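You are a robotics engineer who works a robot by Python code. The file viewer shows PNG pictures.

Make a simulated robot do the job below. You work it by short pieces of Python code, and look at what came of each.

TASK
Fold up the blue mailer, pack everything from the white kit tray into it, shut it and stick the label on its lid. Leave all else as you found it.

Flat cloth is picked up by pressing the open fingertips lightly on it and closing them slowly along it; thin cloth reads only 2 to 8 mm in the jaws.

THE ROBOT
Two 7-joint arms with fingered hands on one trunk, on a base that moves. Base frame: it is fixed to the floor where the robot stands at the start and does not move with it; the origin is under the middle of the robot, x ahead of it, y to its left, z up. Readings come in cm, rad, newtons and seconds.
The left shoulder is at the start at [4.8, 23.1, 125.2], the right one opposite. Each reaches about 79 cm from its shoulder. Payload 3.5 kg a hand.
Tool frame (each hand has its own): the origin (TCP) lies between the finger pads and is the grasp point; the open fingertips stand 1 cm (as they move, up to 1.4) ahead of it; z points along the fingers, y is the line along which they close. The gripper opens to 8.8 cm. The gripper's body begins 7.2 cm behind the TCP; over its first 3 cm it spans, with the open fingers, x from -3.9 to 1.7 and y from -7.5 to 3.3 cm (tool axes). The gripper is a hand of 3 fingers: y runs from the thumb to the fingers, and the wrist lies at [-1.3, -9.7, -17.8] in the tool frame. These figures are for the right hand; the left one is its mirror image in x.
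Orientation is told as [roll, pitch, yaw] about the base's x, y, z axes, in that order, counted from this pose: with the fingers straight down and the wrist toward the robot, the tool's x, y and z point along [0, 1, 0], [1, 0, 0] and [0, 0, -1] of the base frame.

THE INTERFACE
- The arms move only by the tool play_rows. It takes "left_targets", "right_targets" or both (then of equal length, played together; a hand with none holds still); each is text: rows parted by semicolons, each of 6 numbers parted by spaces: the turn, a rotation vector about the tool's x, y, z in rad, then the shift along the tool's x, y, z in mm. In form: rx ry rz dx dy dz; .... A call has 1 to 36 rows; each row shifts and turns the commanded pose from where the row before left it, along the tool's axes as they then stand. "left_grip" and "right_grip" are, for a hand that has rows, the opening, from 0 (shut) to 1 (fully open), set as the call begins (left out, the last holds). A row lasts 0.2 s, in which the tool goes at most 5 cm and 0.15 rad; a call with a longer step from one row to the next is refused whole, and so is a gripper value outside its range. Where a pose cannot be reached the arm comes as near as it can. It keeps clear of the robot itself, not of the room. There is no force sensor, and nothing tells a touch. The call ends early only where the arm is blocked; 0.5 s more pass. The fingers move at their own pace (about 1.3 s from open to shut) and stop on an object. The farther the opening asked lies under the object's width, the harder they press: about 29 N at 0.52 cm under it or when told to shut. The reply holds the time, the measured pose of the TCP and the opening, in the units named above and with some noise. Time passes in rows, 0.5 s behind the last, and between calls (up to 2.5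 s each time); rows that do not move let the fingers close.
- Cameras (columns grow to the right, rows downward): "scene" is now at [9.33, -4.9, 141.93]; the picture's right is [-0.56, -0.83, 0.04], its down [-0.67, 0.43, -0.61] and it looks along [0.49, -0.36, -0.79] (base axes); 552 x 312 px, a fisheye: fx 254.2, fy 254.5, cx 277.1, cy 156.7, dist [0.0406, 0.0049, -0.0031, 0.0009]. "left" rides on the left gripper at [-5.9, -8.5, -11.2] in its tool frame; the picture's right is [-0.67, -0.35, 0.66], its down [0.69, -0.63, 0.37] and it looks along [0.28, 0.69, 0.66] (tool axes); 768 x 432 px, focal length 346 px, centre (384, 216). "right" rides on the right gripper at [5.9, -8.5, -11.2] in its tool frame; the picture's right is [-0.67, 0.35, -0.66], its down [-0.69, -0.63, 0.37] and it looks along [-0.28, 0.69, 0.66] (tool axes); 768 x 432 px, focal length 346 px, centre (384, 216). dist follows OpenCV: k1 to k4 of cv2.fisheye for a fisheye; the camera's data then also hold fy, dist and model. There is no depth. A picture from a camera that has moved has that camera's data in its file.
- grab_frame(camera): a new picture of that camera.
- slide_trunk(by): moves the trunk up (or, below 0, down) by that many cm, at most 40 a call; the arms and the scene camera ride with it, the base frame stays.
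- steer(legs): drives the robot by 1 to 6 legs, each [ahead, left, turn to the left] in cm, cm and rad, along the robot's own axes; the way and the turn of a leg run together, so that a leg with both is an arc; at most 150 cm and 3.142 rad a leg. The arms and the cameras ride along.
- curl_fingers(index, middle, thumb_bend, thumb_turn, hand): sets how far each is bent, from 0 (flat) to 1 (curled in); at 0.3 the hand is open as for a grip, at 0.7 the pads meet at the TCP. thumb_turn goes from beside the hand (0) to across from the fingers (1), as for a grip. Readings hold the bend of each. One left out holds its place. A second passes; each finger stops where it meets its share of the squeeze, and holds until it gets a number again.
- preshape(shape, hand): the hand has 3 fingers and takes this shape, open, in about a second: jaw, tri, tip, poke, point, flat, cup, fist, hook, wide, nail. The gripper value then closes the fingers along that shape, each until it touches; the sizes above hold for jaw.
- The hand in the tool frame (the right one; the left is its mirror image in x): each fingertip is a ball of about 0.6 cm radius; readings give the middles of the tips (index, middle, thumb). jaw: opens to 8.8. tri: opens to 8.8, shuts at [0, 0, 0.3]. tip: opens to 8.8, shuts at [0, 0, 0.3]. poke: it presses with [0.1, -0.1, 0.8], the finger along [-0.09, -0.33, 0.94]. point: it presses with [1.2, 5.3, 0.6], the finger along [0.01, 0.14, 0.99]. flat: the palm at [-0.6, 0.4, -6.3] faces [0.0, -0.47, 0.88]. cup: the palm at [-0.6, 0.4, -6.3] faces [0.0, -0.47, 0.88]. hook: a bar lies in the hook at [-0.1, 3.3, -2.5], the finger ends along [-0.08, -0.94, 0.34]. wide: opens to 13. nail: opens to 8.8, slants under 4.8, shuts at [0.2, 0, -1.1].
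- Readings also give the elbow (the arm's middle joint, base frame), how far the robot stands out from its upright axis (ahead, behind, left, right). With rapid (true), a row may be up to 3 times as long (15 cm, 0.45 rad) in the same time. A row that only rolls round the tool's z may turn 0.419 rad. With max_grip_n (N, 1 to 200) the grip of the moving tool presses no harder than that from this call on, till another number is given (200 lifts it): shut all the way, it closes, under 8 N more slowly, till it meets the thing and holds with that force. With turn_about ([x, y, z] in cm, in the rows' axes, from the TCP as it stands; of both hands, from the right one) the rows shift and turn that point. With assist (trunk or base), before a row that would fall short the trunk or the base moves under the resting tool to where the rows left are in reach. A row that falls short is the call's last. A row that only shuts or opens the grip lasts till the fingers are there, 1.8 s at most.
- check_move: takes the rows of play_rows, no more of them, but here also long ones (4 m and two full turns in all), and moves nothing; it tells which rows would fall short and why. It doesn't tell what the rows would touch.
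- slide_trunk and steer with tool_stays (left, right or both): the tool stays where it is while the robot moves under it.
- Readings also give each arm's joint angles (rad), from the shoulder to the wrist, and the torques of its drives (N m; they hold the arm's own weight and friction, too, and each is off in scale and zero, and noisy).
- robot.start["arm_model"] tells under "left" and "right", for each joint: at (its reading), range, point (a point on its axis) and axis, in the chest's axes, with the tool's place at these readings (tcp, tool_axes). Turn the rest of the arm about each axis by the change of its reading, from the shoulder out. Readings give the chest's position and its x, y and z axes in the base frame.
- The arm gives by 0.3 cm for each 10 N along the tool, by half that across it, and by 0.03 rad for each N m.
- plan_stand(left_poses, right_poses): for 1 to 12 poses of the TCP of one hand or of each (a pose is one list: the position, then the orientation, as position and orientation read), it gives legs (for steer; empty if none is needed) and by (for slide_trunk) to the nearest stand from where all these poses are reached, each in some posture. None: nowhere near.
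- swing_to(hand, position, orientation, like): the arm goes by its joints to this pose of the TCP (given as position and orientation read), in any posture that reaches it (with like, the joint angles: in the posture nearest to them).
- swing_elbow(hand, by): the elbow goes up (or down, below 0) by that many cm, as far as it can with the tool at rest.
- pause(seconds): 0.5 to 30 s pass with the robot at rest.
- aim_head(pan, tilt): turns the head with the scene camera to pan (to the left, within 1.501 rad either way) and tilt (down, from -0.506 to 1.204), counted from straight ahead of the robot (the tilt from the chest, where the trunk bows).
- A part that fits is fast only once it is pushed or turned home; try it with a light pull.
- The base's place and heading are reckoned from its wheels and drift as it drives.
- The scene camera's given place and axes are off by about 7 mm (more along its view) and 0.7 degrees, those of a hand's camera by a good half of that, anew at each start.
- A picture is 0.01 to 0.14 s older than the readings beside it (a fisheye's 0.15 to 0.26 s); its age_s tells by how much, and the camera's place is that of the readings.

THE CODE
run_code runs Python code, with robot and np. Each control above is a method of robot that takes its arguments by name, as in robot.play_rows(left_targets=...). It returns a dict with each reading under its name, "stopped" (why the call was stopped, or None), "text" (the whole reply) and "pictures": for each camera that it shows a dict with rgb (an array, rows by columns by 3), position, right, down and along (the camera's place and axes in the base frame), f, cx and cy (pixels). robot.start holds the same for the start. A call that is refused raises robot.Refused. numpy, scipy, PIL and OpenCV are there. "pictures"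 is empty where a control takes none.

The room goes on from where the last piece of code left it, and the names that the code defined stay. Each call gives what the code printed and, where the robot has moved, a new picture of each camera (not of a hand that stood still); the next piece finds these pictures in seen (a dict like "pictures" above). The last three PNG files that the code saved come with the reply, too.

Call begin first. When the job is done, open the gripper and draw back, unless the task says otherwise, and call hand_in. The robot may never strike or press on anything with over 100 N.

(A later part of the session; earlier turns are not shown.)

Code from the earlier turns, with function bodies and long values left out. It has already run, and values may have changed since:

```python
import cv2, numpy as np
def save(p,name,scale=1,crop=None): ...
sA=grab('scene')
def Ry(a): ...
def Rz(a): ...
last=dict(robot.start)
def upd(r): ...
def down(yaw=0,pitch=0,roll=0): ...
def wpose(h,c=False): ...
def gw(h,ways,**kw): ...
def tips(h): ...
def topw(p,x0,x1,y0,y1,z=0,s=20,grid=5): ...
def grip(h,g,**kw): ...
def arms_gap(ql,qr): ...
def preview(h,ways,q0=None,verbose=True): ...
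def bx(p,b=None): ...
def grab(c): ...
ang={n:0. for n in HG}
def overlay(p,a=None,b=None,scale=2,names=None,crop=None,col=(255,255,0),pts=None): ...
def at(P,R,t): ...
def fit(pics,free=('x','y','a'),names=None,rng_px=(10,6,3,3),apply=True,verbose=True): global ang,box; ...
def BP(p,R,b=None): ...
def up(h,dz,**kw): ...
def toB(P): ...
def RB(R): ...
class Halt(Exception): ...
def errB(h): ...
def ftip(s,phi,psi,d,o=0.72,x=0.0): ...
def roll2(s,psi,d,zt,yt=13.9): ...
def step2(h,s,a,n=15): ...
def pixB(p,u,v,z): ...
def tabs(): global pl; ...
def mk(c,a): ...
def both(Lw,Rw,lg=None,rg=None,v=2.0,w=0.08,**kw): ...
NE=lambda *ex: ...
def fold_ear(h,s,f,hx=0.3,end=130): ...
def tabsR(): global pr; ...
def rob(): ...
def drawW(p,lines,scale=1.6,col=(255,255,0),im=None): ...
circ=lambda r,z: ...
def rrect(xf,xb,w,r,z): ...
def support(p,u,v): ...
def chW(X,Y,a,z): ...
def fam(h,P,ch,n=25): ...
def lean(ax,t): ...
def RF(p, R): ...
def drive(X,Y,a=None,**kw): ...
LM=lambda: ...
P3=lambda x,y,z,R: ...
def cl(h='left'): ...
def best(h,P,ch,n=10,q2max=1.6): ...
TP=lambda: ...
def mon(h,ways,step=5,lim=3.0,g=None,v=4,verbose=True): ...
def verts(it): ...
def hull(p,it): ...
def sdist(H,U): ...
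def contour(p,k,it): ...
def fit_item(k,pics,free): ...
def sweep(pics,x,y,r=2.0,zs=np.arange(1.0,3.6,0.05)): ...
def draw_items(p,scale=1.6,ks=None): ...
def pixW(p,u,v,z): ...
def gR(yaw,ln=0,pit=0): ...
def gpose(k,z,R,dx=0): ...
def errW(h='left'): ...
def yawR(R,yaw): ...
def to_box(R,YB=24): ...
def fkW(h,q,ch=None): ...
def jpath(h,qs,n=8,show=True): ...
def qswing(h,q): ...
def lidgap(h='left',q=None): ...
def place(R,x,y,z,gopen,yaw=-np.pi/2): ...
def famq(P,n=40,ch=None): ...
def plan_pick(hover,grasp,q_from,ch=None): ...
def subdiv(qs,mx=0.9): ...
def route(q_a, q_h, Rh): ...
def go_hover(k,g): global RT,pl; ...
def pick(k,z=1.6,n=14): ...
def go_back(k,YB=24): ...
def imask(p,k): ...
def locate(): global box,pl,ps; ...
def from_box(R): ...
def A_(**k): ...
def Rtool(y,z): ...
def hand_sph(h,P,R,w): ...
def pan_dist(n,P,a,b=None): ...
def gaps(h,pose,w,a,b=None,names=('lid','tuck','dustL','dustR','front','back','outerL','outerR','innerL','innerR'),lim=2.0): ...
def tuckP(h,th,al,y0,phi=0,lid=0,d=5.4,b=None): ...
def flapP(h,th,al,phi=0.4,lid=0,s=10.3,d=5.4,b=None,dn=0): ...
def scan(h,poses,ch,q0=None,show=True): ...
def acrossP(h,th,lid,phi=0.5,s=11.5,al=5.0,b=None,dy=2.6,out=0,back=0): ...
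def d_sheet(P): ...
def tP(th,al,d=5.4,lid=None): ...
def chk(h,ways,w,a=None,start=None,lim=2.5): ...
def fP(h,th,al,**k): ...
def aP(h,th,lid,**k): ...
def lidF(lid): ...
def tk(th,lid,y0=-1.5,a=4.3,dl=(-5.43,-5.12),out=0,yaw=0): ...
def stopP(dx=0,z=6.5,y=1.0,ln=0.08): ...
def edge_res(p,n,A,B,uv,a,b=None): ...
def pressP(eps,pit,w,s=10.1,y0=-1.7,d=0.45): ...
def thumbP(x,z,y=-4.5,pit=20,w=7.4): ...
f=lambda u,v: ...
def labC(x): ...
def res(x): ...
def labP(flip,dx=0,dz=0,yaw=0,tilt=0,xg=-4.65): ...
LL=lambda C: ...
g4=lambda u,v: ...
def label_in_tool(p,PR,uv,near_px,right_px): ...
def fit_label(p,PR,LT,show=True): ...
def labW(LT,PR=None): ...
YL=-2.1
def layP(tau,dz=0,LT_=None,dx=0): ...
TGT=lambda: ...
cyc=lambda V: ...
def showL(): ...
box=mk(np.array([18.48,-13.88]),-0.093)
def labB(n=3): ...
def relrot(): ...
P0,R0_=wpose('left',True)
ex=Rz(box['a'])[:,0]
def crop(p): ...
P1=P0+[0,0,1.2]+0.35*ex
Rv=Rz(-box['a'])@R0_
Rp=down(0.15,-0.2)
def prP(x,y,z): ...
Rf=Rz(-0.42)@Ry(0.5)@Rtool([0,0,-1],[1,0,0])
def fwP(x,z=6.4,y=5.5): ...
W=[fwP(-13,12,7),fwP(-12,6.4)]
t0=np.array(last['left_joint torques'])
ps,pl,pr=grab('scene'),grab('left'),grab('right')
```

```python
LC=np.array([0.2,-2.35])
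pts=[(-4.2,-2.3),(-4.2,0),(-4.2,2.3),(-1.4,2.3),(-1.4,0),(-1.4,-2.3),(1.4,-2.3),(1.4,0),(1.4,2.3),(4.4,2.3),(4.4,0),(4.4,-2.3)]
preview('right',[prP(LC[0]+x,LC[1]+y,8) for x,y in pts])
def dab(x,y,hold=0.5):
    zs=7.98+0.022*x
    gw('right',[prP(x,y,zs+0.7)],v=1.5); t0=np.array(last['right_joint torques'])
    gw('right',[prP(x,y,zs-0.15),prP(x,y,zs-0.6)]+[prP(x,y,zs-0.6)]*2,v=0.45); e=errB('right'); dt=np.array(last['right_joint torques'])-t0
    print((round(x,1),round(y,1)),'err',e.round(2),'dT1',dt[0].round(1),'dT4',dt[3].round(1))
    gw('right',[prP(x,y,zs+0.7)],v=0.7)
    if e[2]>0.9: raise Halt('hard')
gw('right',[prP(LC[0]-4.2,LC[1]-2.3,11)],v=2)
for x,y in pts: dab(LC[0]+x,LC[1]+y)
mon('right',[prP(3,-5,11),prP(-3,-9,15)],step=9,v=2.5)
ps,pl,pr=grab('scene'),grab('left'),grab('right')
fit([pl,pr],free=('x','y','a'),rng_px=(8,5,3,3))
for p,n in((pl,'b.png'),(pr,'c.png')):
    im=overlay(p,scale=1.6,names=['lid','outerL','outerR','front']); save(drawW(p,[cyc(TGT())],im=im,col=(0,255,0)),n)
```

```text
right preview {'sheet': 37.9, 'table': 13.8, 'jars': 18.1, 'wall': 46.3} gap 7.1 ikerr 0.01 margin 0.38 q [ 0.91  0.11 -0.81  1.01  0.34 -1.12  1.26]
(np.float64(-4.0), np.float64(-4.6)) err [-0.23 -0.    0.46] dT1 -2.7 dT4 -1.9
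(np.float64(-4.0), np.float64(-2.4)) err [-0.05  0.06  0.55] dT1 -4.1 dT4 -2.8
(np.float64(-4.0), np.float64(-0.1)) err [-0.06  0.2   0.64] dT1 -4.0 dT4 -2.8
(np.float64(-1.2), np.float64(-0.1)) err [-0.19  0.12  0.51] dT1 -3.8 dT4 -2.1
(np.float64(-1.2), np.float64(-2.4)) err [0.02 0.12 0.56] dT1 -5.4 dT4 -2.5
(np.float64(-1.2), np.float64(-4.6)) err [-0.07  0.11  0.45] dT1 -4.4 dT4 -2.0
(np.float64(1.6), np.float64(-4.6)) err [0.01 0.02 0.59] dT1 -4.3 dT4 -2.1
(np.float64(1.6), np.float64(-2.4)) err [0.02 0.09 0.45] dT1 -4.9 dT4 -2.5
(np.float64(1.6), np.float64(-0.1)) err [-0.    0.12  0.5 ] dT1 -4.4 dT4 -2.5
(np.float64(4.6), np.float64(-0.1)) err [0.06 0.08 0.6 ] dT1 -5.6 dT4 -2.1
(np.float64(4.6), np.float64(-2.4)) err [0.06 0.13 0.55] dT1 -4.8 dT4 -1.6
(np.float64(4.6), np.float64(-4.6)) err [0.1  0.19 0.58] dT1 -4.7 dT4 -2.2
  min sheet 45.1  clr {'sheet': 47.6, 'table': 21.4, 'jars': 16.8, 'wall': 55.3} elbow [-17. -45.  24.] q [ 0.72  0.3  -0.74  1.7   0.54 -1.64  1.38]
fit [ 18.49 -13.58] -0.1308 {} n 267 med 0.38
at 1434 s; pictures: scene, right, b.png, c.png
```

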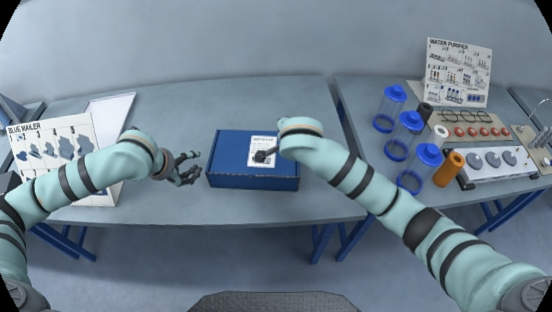

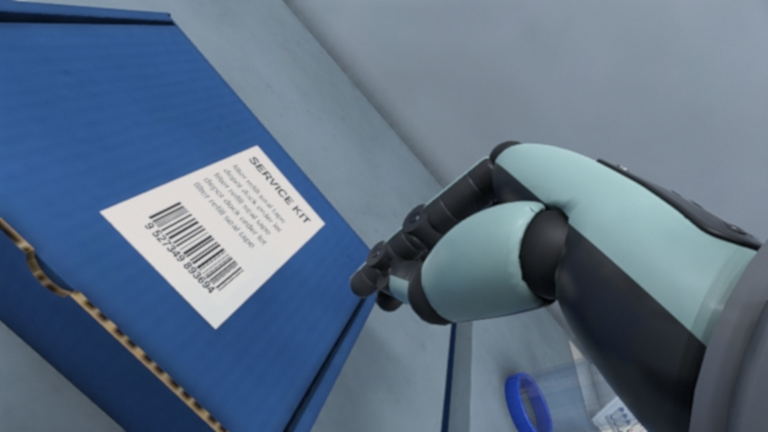

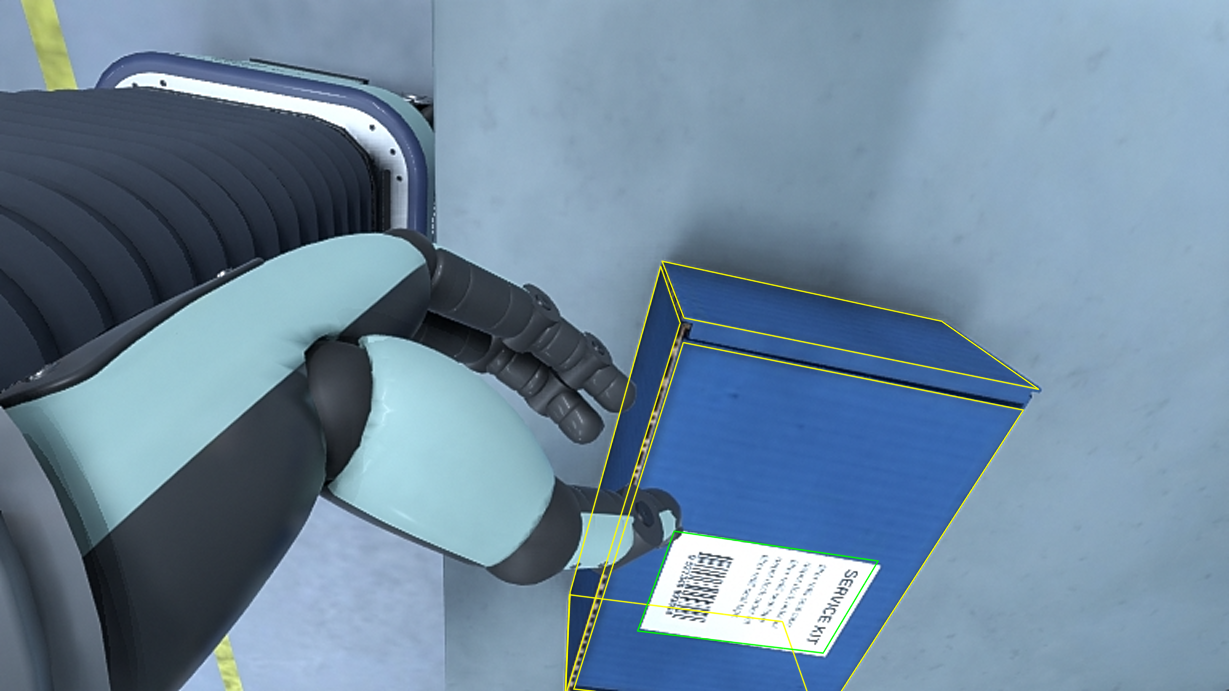

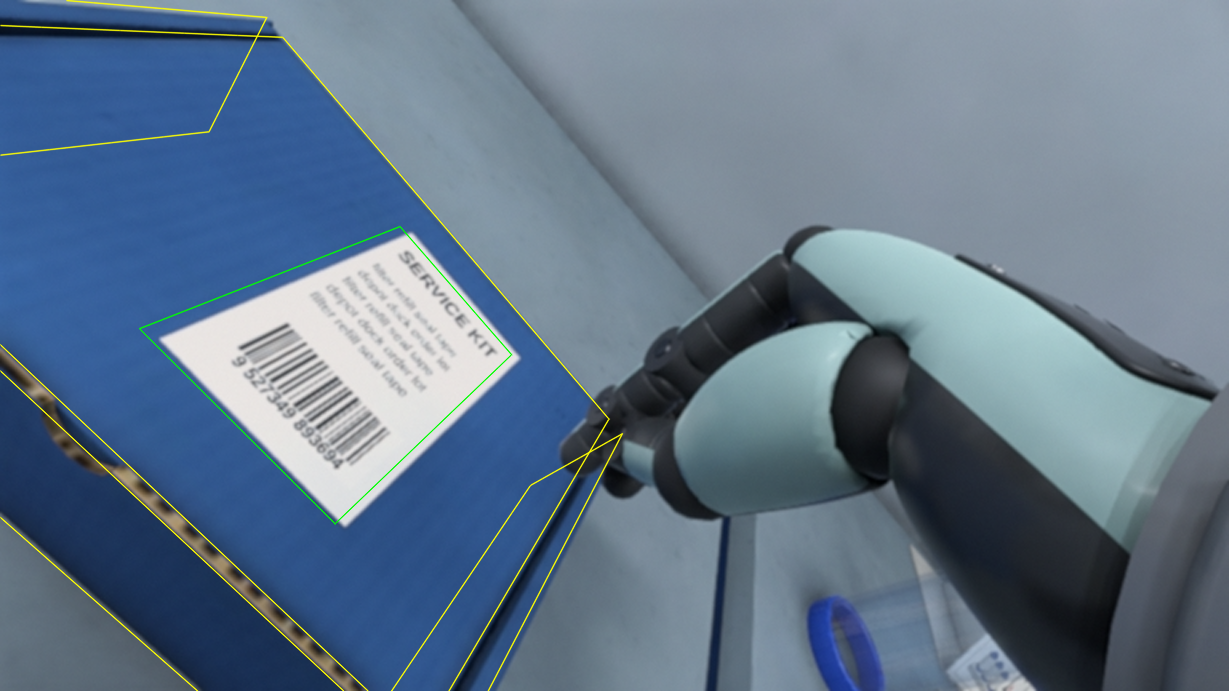

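```python
def padP(y,z,x=-3.0,pit=36): return at(bx([x,y,z+0.62]),RB(down(0,-np.radians(pit))),[-0.2,4.95,0.25])
W=[padP(-2.6,16,x=-4.5),padP(-2.6,9.5,x=-3.6),padP(-2.6,8.6,x=-3.4)]
chk('right',W[1:]+[padP(-2.6,7.4,x=-3.4)],8.8,start=W[0]); preview('right',W)
gw('right',[prP(-4,-6,19)],v=3,g=1.0); mon('right',W,step=6,v=2)
B0=grab('left'); t0=np.array(last['right_joint torques'])
for z in (8.0,7.6,7.3,7.1):
    gw('right',[padP(-2.6,z,x=-3.4)],v=0.3); dt=np.array(last['right_joint torques'])-t0; print(z,errB('right').round(2),dt.round(1))
    if dt[0]<-3.3: break
B1=grab('left')
gw('right',[padP(-1.6,z,x=-3.4)],v=0.2); print(errB('right').round(2),(np.array(last['right_joint torques'])-t0).round(1)); B2=grab('left')
gw('right',[padP(-1.9,9.0,x=-3.4)],v=0.5); gw('right',[padP(-2,15,x=-5)],v=2); B3=grab('left')
save(np.vstack([np.hstack([cv2.resize(b['rgb'][150:432,340:680],None,fx=2,fy=2,interpolation=cv2.INTER_CUBIC) for b in bs]) for bs in((pl,B1),(B2,B3))]),'b.png')
```

```text
right gaps {'lid': (-0.7, 0, '6/7'), 'front': (2.2, 24, '5/7'), 'table': (1.6, 0, '6/7')}
right preview {'sheet': 38.6, 'table': 8.2, 'jars': 18.4, 'wall': 57.4} gap 8.7 ikerr 0.02 margin 0.49 q [ 0.59  0.09 -1.12  1.34 -0.34 -1.46  1.99]
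  min sheet 38.3  clr {'sheet': 38.3, 'table': 8.5, 'jars': 22.4, 'wall': 61.0} elbow [-21. -39.  21.] q [ 0.63  0.1  -1.17  1.34 -0.29 -1.51  2.03]
8.0 [-0.07  0.19  0.16] [-0.2  0.3 -0.2 -0.4 -0.1  0.1  0. ]
7.6 [-0.01  0.15  0.11] [-0.8  0.7 -0.3 -0.3  0.  -0.   0. ]
7.3 [ 0.   -0.02  0.2 ] [-1.7 -0.1 -0.6 -1.5  0.4  0.2  0. ]
7.1 [-0.05  0.04  0.41] [-2.2 -0.3 -1.  -2.   0.9  0.6 -0. ]
[-0.12 -0.14  0.37] [-3.7 -1.8 -2.1 -1.6  1.5  1.4 -0.1]
at 1447 s; pictures: scene, right, b.png
```

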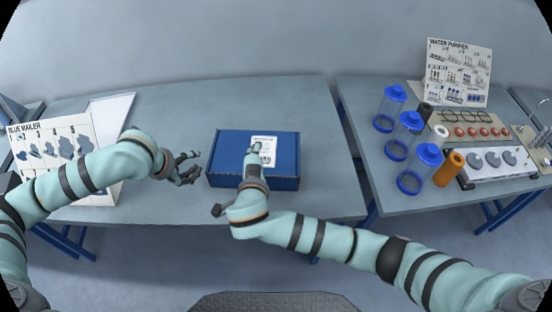

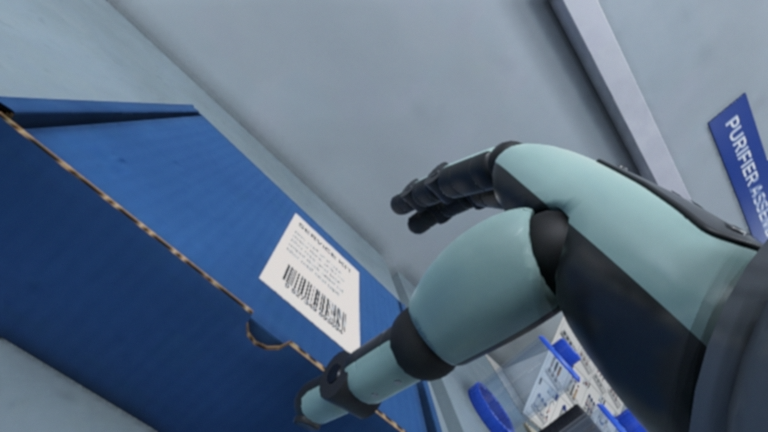

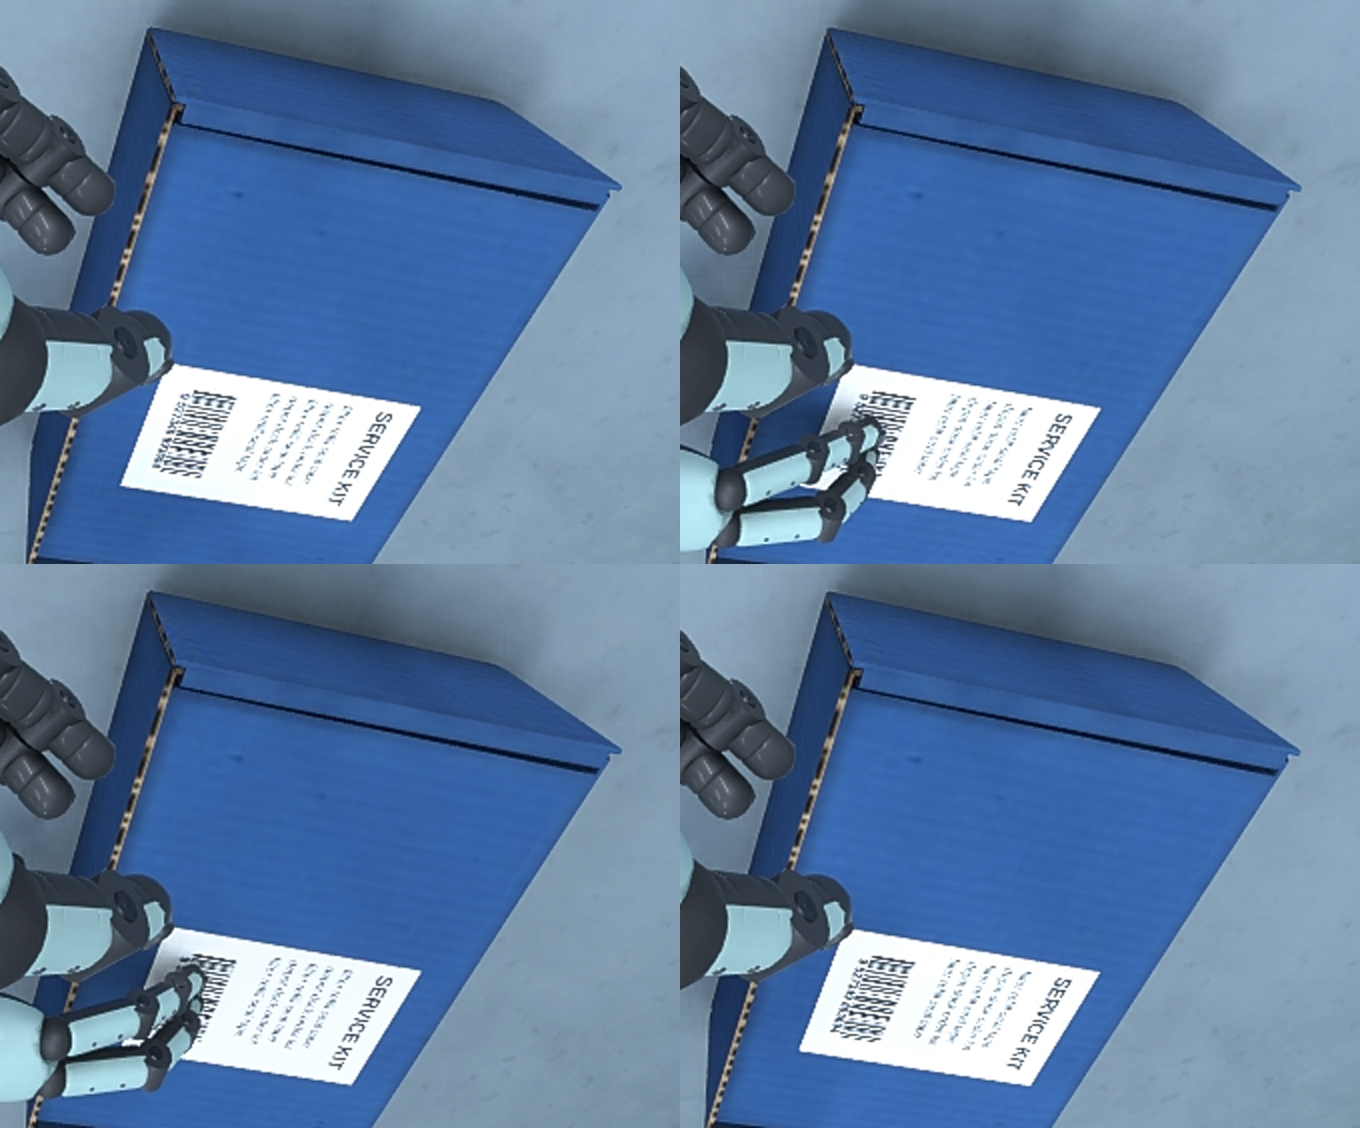

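```python
mon('right',[BP([-9,-12,24],down(0.1,-0.2))],step=12,v=3,g=1.0)
grip('left',1.0); up('left',7,v=3)
upd(robot.pause(seconds=5))
ps,pl,pr=grab('scene'),grab('left'),grab('right')
fit([pl,pr],free=('x','y','a'),rng_px=(8,5,3,3))
save(np.hstack([topw(p,5,32,-30,3,z=8.05,s=20,grid=0) for p in (pl,pr)]),'b.png')
drive(-64,8,0.0); upd(robot.aim_head(pan=0.15,tilt=0.72)); upd(robot.pause(seconds=3))
ps=grab('scene'); save(np.vstack([cv2.resize(x['rgb'],None,fx=2.2,fy=2.2,interpolation=cv2.INTER_CUBIC) for x in (ps,sA)]),'a.png')
print(wpose('left')[0],wpose('right')[0],last['left_gripper_width'],last['right_gripper_width'])
```

```text
min sheet 48.2  clr {'sheet': 52.5, 'table': 23.1, 'jars': 19.0, 'wall': 61.0} elbow [-19. -43.  22.] q [ 0.62  0.22 -0.55  2.05  0.71 -2.14  1.44]
fit [ 18.71 -13.62] -0.1288 {} n 357 med 0.39
drive None [-63.656   7.63   -0.002] dt 6.0
[-17.396  26.31   23.8  ] [-16.451   1.928  23.95 ] 8.53 8.04
at 1471 s; pictures: scene, right, left, b.png, a.png
```

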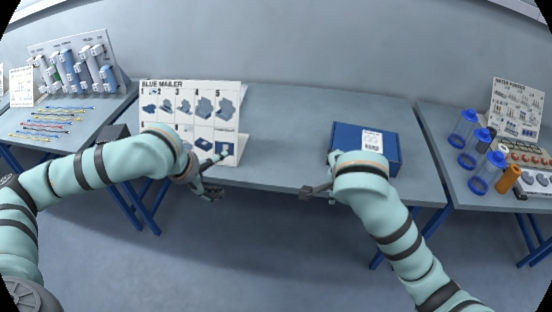

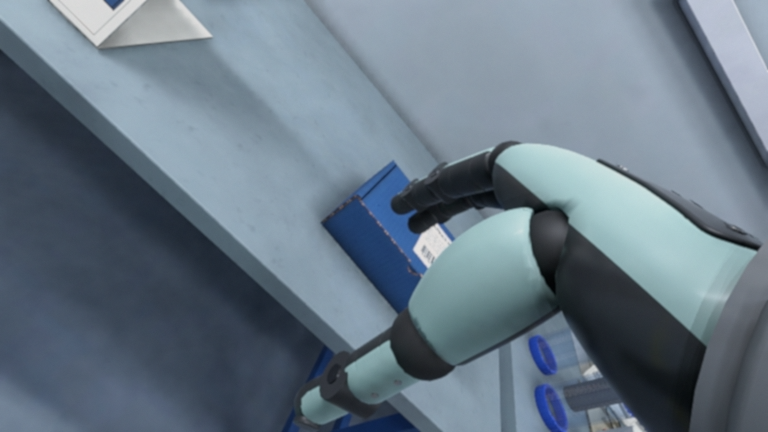

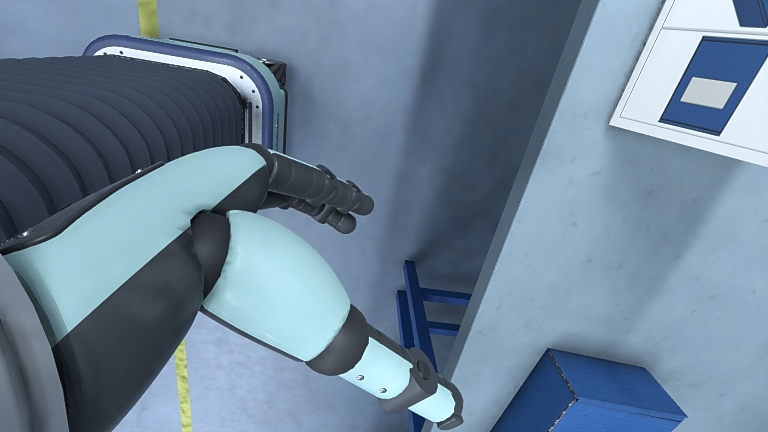

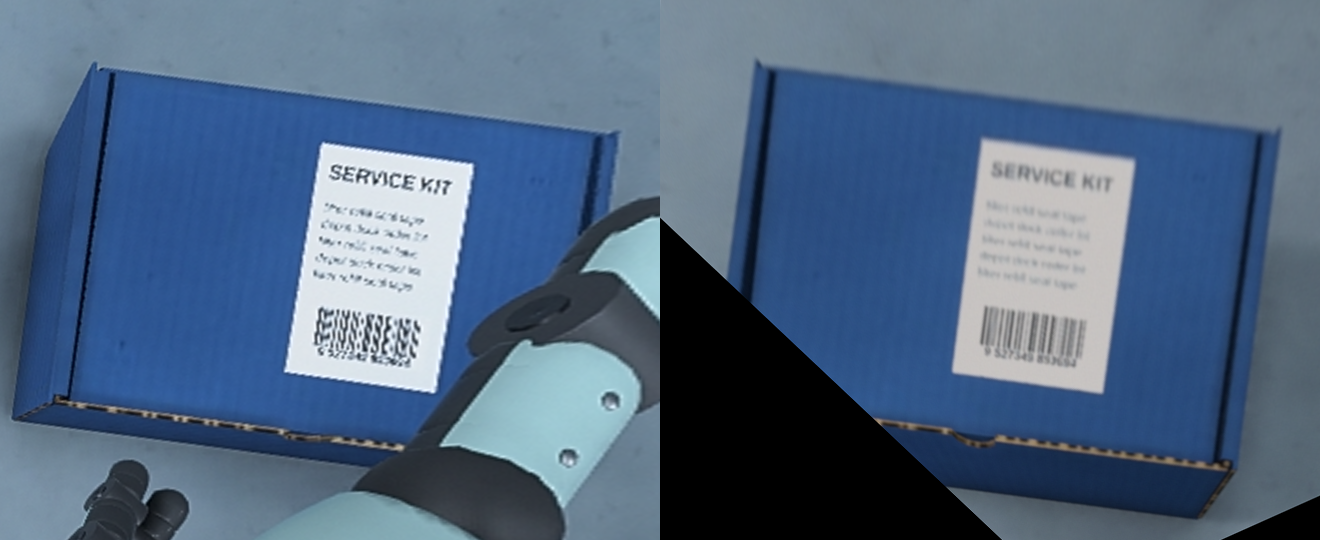

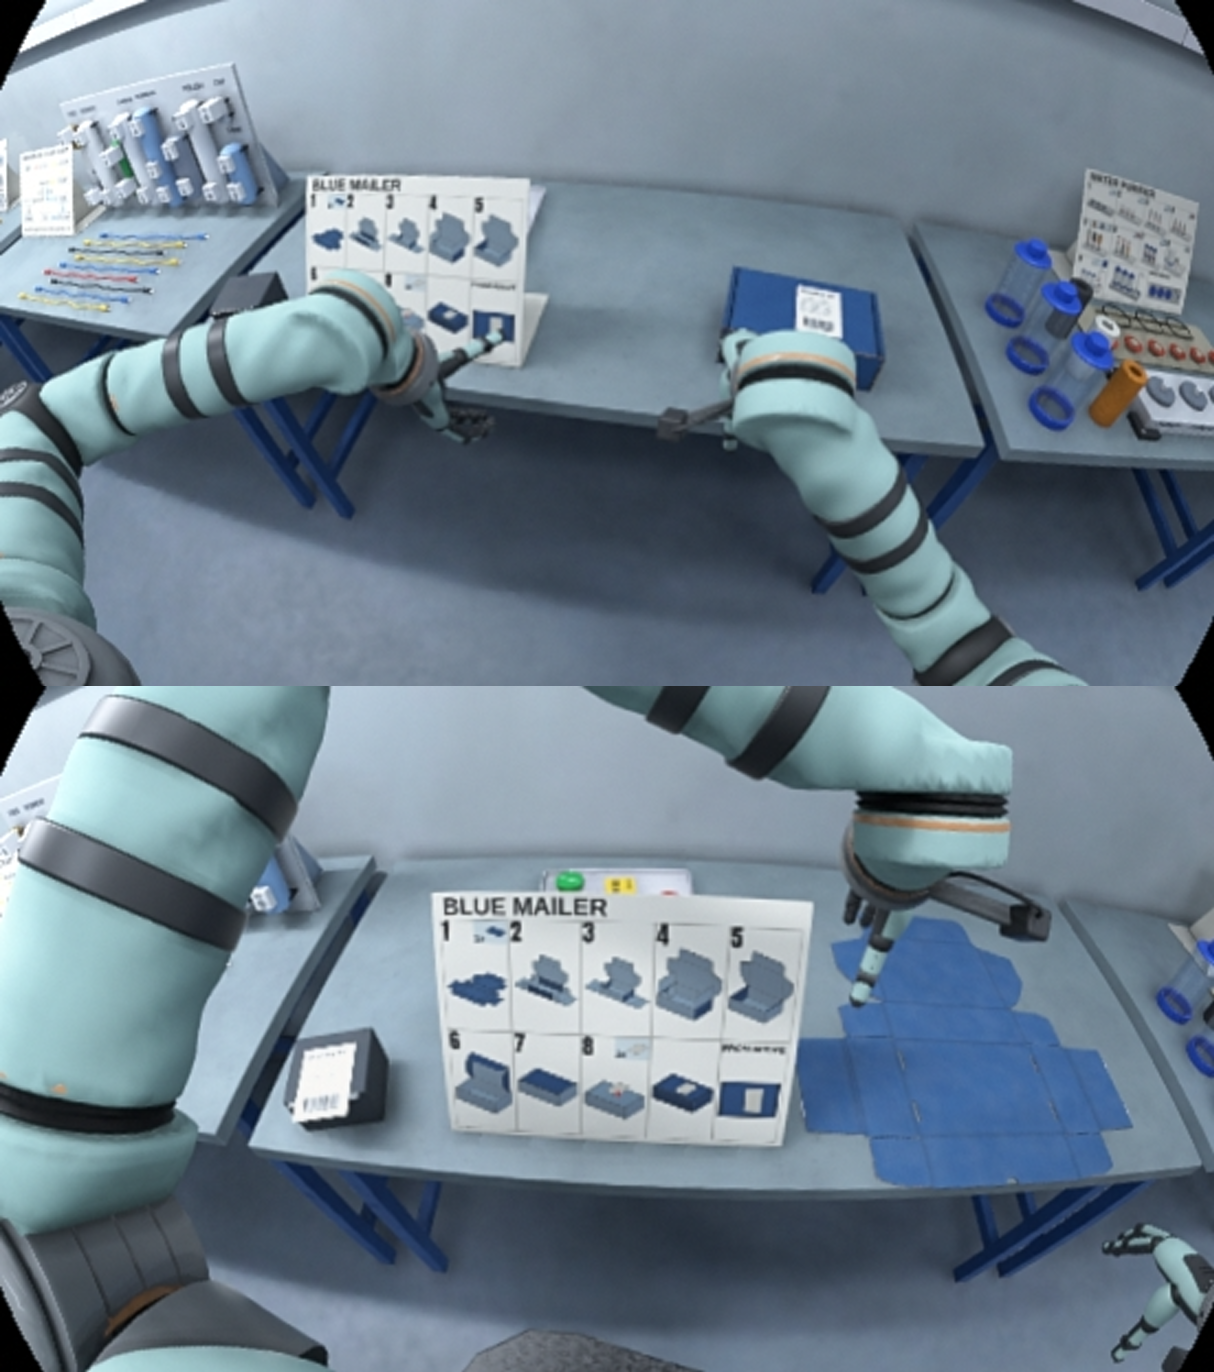

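Request:
hand_in()

```text
Handed in.
```

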